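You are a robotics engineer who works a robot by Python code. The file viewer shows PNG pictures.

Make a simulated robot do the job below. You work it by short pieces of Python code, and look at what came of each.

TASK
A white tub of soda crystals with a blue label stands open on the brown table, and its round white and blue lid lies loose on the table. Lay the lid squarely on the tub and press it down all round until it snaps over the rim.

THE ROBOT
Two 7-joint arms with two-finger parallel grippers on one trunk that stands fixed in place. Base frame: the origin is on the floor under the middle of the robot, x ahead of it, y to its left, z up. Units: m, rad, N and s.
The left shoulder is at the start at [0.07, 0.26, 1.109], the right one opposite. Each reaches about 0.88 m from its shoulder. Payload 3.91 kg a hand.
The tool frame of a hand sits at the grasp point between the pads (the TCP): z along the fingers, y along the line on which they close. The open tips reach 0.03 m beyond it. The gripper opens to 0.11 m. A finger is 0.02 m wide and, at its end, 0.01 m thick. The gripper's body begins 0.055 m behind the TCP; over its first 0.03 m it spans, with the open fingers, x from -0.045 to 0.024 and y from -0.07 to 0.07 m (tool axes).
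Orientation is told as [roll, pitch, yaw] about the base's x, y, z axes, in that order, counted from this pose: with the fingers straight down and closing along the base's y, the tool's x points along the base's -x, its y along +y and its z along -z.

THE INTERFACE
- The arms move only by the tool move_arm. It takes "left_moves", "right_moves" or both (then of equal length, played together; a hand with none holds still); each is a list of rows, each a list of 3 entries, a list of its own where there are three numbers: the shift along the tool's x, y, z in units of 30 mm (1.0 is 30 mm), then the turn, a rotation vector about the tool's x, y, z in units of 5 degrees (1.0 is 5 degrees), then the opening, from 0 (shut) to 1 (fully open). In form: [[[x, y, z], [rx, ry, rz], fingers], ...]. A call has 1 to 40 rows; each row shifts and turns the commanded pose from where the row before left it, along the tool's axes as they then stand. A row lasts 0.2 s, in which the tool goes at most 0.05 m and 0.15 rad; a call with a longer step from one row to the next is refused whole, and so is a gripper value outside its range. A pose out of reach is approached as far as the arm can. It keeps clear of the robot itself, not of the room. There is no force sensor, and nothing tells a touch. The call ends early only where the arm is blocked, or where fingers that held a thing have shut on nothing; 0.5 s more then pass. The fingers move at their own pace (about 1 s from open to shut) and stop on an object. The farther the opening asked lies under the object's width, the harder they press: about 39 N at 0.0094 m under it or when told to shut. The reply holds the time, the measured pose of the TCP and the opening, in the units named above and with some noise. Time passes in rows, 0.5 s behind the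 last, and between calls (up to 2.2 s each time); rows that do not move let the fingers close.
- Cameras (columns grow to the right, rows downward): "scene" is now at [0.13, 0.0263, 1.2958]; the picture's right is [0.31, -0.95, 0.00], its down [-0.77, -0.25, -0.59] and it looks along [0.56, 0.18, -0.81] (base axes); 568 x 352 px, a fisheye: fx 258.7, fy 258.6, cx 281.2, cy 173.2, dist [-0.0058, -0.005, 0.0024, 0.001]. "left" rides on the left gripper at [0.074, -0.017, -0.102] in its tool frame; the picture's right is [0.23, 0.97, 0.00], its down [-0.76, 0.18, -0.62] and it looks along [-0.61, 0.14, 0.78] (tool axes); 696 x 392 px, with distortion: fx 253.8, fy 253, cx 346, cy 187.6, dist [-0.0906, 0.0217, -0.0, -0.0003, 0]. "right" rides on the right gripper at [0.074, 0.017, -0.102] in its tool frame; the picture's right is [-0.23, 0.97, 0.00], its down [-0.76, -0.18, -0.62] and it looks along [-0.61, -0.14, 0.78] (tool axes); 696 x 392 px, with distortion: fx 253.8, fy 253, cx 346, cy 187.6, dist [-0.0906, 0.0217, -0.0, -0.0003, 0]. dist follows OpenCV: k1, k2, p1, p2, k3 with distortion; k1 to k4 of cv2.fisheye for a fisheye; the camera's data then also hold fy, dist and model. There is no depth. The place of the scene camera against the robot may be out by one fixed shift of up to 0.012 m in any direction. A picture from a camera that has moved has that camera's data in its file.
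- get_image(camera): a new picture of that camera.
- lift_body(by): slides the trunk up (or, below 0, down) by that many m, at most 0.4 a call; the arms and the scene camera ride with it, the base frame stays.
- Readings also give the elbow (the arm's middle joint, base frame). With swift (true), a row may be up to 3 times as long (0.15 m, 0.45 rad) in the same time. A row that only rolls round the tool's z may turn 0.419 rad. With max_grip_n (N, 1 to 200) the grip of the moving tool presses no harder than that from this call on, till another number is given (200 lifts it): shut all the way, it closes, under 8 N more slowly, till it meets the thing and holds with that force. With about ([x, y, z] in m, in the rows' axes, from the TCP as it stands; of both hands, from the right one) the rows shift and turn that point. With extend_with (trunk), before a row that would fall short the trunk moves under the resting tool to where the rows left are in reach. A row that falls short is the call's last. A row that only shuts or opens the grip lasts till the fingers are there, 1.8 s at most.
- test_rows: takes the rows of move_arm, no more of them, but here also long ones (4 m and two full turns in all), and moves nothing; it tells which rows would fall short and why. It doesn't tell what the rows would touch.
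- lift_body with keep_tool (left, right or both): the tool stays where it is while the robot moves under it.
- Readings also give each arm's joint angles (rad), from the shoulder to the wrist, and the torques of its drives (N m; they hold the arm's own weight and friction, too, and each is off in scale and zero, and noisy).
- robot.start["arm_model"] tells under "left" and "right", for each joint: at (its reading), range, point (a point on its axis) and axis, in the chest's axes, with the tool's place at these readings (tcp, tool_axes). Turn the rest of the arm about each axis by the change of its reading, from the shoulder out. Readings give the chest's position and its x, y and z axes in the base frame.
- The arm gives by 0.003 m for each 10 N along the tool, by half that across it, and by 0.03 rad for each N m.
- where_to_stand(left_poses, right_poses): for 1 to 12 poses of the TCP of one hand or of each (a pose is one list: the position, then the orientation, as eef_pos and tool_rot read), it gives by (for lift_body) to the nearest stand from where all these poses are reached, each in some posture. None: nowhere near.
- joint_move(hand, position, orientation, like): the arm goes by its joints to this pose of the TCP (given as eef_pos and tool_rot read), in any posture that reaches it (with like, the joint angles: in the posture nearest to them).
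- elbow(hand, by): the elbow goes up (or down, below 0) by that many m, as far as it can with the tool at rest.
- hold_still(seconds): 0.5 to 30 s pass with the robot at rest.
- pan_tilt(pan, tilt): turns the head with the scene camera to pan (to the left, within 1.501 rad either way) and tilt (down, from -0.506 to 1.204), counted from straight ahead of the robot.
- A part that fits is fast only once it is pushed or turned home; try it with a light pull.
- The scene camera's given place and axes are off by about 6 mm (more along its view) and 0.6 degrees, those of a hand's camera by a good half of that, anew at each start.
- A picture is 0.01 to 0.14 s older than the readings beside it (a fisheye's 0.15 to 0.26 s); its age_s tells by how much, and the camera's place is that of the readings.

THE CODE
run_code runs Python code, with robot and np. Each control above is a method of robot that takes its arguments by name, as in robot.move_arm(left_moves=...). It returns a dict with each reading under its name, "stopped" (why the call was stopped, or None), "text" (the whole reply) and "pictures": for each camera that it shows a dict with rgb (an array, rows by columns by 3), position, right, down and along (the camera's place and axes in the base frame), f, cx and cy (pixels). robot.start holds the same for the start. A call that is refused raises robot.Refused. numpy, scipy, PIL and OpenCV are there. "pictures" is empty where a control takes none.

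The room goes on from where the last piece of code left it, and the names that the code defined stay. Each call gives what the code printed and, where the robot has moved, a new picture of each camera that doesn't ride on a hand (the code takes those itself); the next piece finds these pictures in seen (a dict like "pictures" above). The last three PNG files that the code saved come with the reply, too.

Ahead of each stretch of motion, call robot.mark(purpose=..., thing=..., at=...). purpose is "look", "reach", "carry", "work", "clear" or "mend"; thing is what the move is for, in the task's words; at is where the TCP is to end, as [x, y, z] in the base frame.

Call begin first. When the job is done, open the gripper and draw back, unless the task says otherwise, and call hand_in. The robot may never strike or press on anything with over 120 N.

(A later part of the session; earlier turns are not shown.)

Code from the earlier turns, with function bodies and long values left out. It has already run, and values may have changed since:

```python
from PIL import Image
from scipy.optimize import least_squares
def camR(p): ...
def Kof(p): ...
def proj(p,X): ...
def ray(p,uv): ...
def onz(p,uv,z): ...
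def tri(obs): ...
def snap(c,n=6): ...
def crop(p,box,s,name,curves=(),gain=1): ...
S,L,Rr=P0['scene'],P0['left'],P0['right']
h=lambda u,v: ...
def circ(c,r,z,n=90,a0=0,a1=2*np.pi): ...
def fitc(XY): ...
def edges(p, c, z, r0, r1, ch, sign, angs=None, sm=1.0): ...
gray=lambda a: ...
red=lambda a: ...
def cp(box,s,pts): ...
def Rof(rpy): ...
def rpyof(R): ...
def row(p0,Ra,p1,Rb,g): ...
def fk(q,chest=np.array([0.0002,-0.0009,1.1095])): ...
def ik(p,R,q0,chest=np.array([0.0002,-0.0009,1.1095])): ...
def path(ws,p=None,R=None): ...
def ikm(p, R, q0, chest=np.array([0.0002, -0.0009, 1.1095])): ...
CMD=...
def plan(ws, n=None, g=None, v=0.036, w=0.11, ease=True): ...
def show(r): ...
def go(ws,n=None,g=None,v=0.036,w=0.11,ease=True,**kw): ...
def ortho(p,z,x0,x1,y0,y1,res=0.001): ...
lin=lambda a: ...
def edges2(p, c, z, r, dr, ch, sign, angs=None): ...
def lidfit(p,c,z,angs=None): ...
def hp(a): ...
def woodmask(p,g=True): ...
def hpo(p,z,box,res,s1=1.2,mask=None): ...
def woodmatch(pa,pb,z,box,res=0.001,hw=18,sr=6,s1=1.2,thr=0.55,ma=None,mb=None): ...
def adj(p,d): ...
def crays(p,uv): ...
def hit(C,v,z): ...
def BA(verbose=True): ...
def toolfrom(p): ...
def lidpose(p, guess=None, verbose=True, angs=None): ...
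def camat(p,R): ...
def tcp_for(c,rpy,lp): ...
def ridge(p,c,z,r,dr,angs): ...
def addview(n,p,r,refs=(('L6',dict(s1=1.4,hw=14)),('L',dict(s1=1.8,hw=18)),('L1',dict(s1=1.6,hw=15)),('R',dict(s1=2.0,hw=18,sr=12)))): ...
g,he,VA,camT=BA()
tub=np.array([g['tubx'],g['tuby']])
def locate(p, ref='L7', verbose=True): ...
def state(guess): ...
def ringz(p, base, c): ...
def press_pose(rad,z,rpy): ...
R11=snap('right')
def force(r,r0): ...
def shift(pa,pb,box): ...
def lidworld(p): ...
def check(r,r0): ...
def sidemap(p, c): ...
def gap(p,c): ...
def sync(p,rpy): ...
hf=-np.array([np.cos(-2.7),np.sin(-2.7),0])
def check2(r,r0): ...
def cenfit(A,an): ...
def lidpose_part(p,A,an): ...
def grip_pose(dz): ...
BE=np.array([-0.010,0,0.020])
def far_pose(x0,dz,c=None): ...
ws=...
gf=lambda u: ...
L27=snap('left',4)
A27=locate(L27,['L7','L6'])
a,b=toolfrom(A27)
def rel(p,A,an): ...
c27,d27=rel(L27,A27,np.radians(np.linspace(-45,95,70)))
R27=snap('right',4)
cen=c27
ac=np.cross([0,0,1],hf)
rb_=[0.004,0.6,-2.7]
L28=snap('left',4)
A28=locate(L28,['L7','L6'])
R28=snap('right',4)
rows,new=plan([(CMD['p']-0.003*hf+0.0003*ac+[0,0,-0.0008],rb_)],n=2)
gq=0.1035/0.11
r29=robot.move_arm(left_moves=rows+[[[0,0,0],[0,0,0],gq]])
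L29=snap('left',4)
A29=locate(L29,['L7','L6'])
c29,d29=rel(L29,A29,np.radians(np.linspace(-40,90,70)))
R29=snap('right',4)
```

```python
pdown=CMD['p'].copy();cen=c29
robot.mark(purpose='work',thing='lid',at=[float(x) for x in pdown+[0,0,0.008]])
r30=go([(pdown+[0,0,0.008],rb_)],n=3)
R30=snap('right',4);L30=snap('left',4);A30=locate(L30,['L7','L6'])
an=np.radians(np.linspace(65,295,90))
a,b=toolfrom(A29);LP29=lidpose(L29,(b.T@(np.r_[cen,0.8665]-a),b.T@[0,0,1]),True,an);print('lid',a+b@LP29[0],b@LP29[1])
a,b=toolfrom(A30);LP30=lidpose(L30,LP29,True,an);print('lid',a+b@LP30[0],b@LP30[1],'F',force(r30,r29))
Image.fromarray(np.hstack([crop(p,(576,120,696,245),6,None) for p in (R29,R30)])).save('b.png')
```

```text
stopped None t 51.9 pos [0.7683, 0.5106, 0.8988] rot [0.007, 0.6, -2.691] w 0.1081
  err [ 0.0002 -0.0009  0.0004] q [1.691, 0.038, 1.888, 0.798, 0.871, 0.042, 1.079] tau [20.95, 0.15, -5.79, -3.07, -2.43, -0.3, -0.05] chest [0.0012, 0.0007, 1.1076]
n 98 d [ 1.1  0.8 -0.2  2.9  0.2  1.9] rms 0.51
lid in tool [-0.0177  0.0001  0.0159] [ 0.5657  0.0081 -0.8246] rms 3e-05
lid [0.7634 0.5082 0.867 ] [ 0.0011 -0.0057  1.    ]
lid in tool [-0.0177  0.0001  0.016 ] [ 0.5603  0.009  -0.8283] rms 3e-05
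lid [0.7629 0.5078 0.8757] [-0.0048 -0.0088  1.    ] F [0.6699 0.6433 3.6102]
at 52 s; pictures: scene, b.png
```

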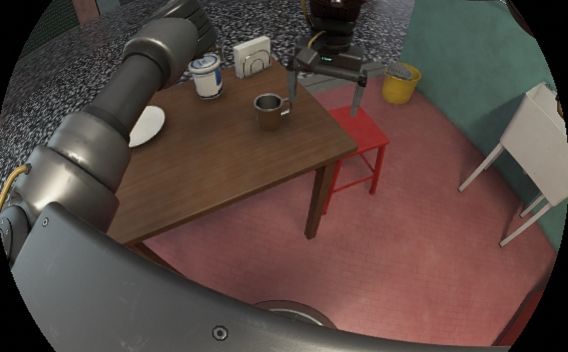

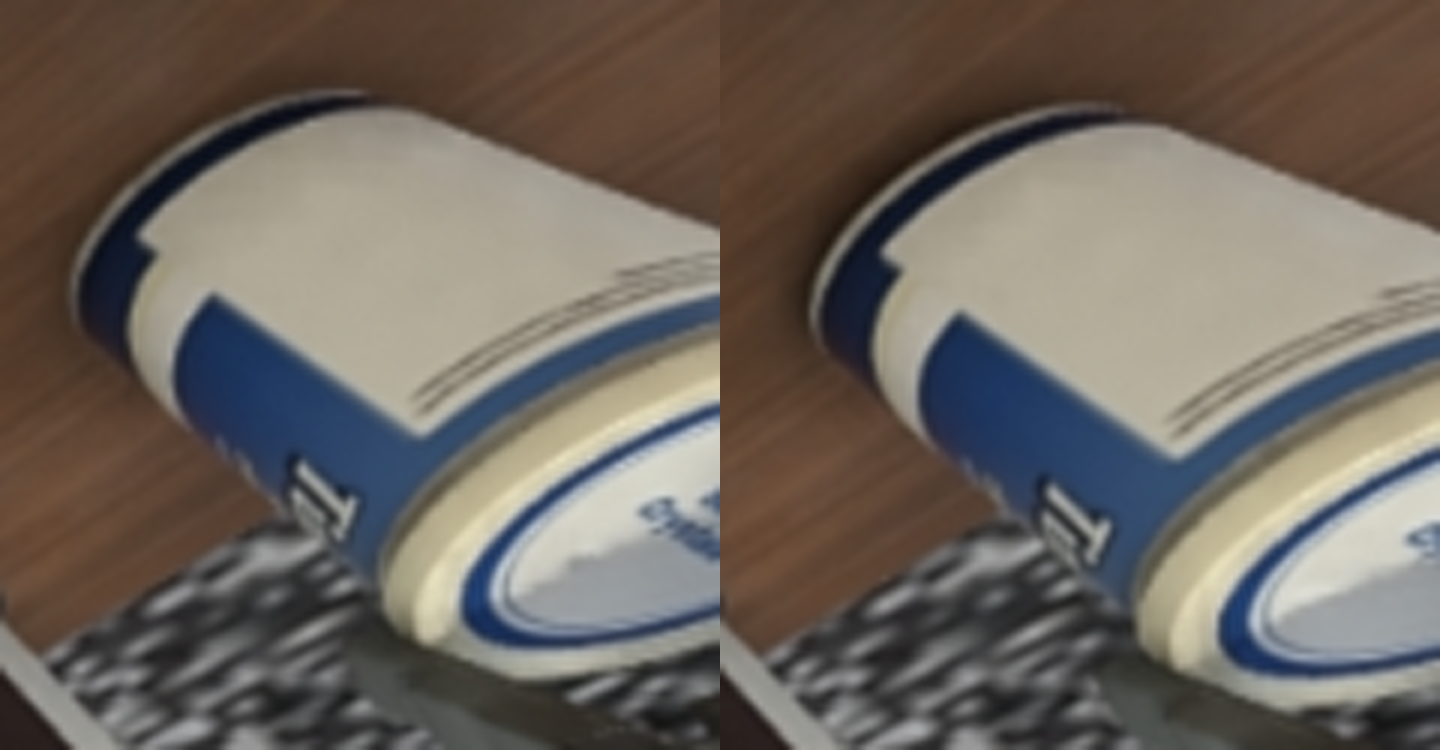

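```python
dxy=np.r_[tub-np.array([0.7629,0.5078]),0]
pend=pdown+dxy+[0,0,-0.001]
robot.mark(purpose='mend',thing='tub with its lid',at=[float(x) for x in pend])
r31=go([(pdown+0.9*dxy+[0,0,0.007],[0.002,0.597,-2.7]),(pdown+dxy+[0,0,0.003],[0.002,0.596,-2.7]),(pend,[0.002,0.596,-2.7])],n=10)
R31=snap('right',4);L31=snap('left',4);A31=locate(L31,['L7','L6'])
a,b=toolfrom(A31);LP31=lidpose(L31,LP30,True,an);print('lid',a+b@LP31[0],b@LP31[1],'F',force(r31,r29))
cen=(a+b@LP31[0])[:2];print(gap(R31,cen))
Image.fromarray(np.hstack([crop(p,(576,100,696,225),6,None) for p in (R11,R31)])).save('b.png')
```

```text
stopped None t 54.7 pos [0.7246, 0.4899, 0.8898] rot [-0.005, 0.596, -2.698] w 0.1081
  err [ 0.0004 -0.0003  0.0004] q [1.71, -0.122, 1.861, 1.164, 0.887, -0.112, 0.941] tau [17.95, 0.48, -7.63, -2.23, -1.93, -0.35, 0.03] chest [0.001, 0.0005, 1.108]
n 173 d [-0.6  0.5 -0.9  0.6  0.6 -0.3] rms 0.4
lid in tool [-0.0177  0.0002  0.016 ] [ 0.5563  0.0148 -0.8308] rms 3e-05
lid [0.7192 0.4862 0.8677] [ 0.0044 -0.0205  0.9998] F [0.358  0.6187 2.7849]
[[24.0, 24.0, 19.5], [11.5, 11.7, 6.8]]
at 55 s; pictures: scene, b.png
```

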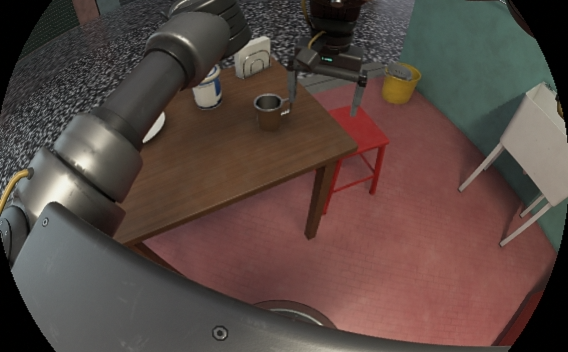

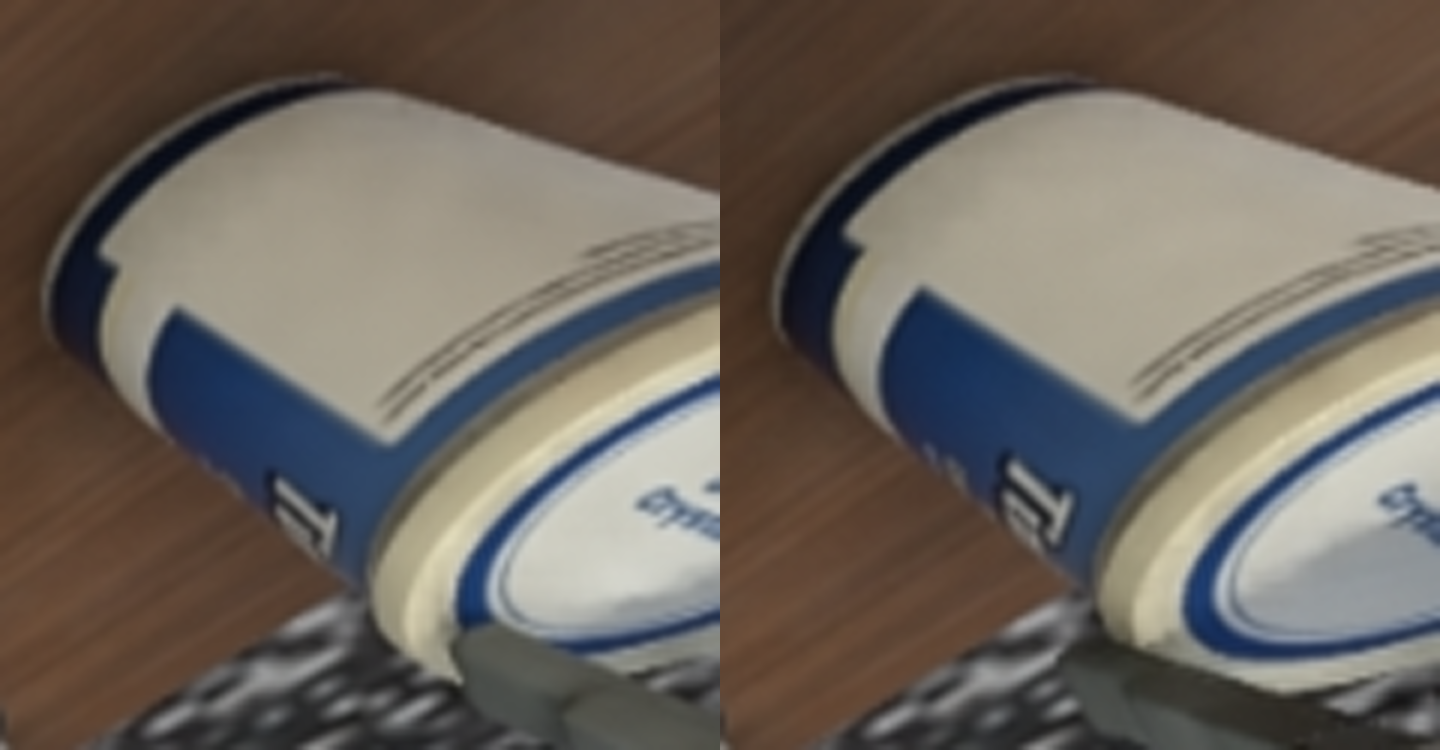

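```python
p0=CMD['p'].copy();pe=p0+[-0.07,-0.005,0.115]
robot.mark(purpose='clear',thing='lid',at=[float(x) for x in pe])
CMD['g']=1.0
rows,new=plan([(p0+0.003*hf+[0,0,0.006],CMD['rpy']),(p0+0.004*hf+[0,0,0.03],CMD['rpy']),(pe,[0.0,0.25,-2.6])],v=0.016,w=0.07)
rows=[[[0,0,0],[0,0,0],1.0]]+rows
t=robot.test_rows(left_moves=rows)['text'];print(t);assert 'every' in t
r32=robot.move_arm(left_moves=rows);CMD.update(new);show(r32)
R32=snap('right',4);L32=snap('left',4);S32=snap('scene',4);A32=locate(L32,['L7','L6']);print(gap(R32,cen))
a,b=toolfrom(A32);lp=lidpose(L32,(b.T@(np.r_[cen+[0,0.001],0.8665]-a),b.T@[0,0,1]));print('lid',a+b@lp[0],b@lp[1])
crop(L32,(0,0,696,392),2,'a.png');crop(R32,(576,100,696,225),6,'b.png')
Image.fromarray(np.hstack([crop(p,(100,20,320,220),4,None) for p in (S,S32)])).save('c.png')
```

```text
every row is in reach
stopped None t 58.0 pos [0.6524, 0.4855, 1.0039] rot [-0.003, 0.254, -2.593] w 0.1101
  err [-0.0018  0.0003 -0.0005] q [1.995, -0.016, 1.902, 1.096, 1.243, 0.394, 0.977] tau [17.29, -1.13, -5.62, -3.67, -0.73, 0.04, 0.1] chest [0.0007, 0.0003, 1.1077]
n 275 d [-0.2 -0.2  0.2  2.7  1.3  1.2] rms 0.45
[[24.1, 24.0, 20.1], [11.7, 11.8, 7.2]]
lid in tool [0.0214 0.0324 0.1475] [ 0.2477 -0.0047 -0.9688] rms 4e-05
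lid [0.7188 0.4876 0.8668] [-0.0061 -0.0008  1.    ]
at 58 s; pictures: scene, a.png, b.png, c.png
```

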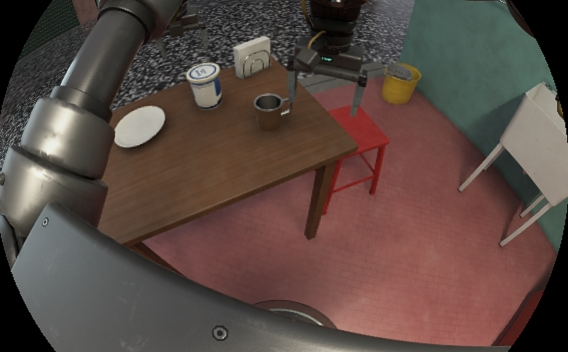

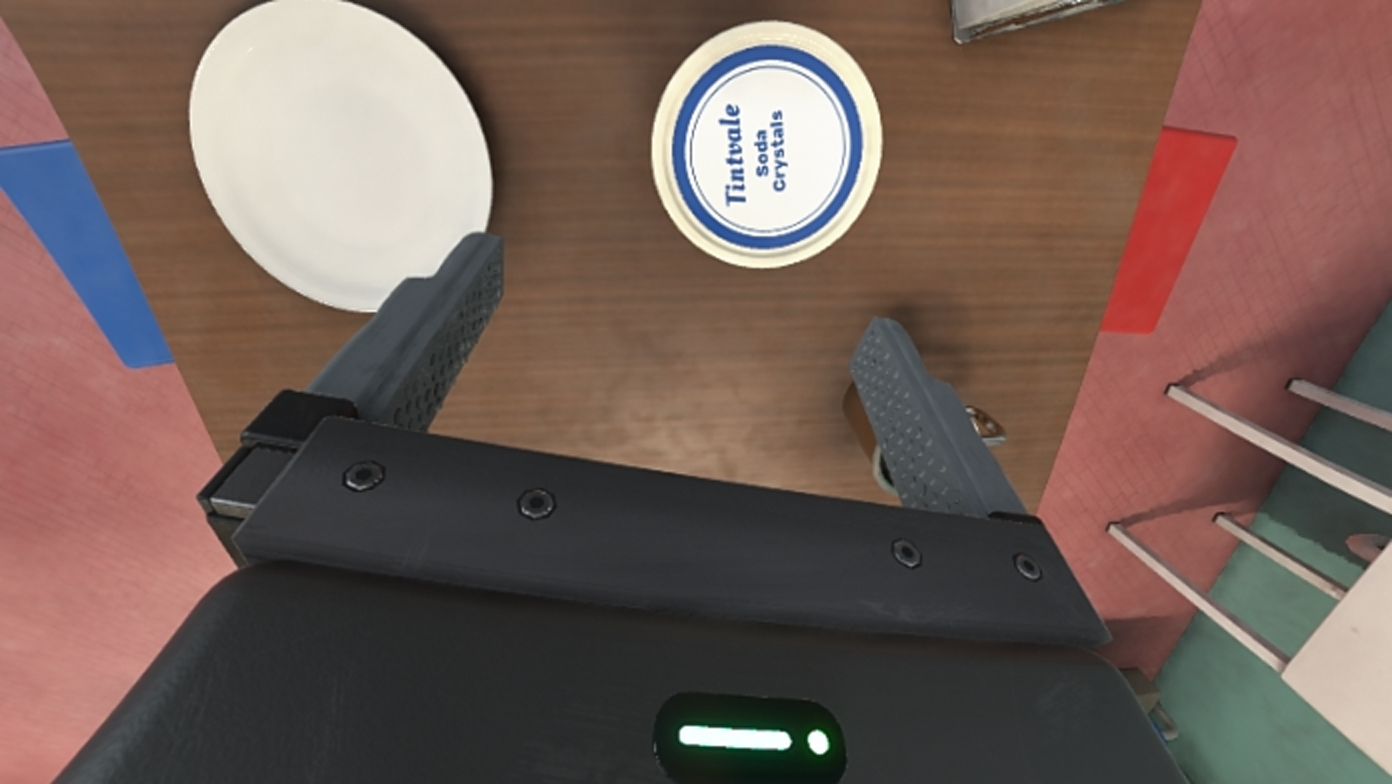

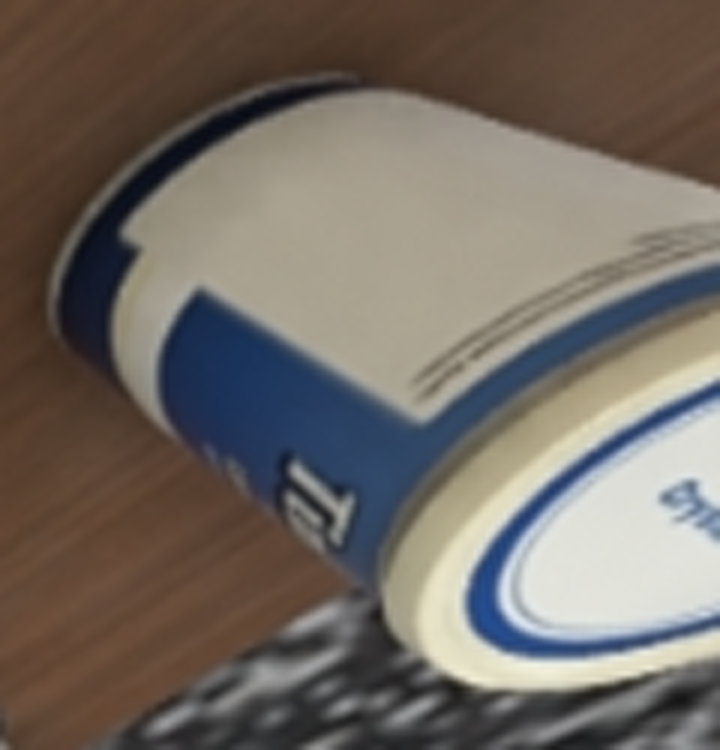

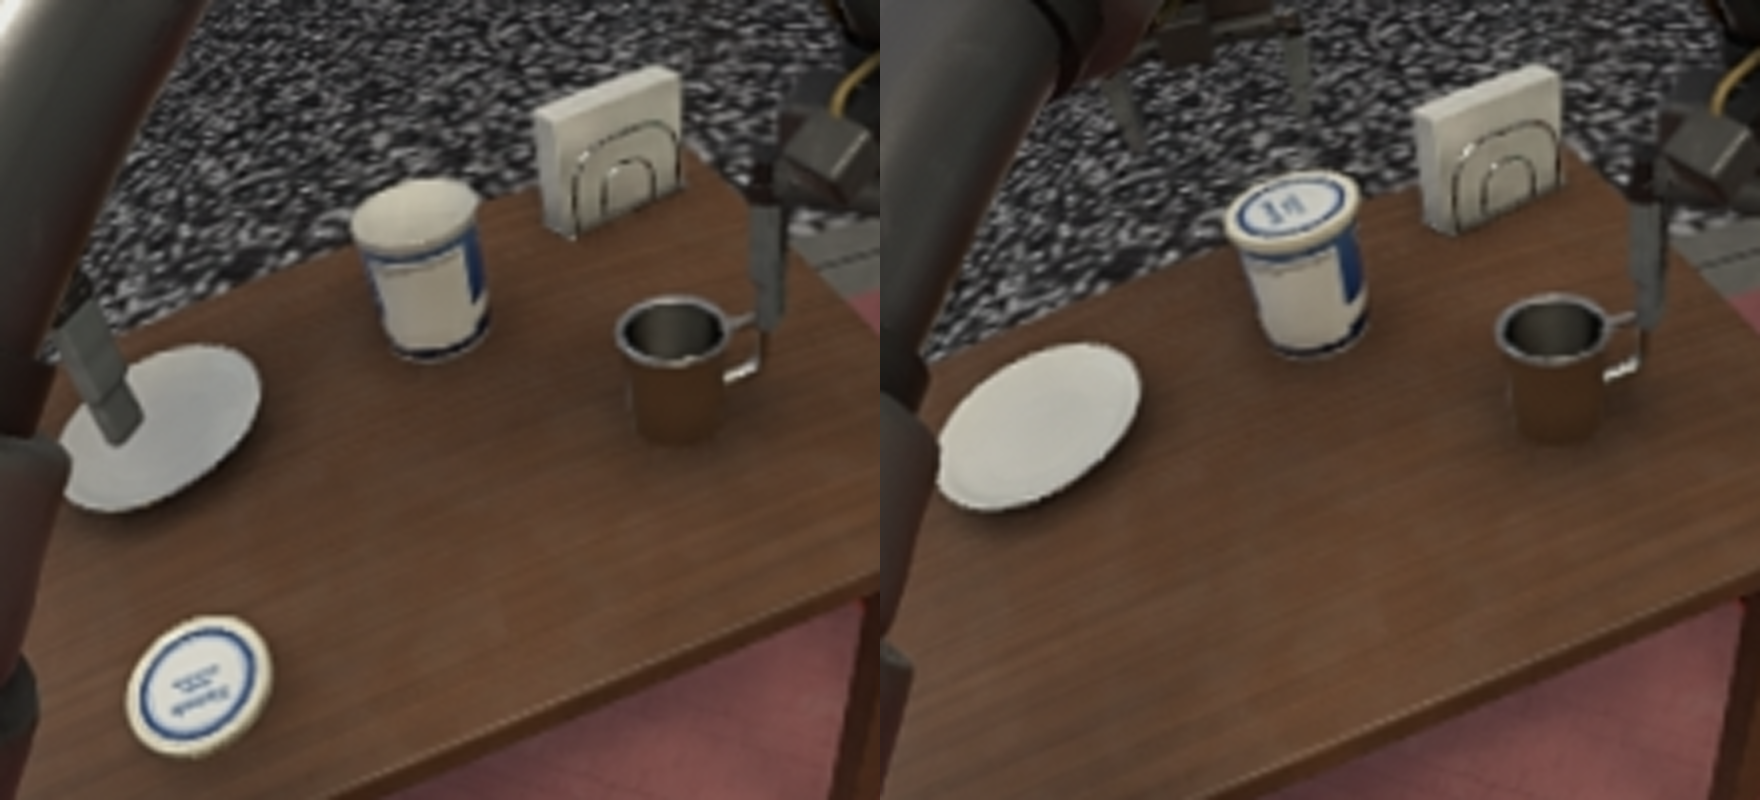

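Request:
hand_in()

```text
Handed in.
```

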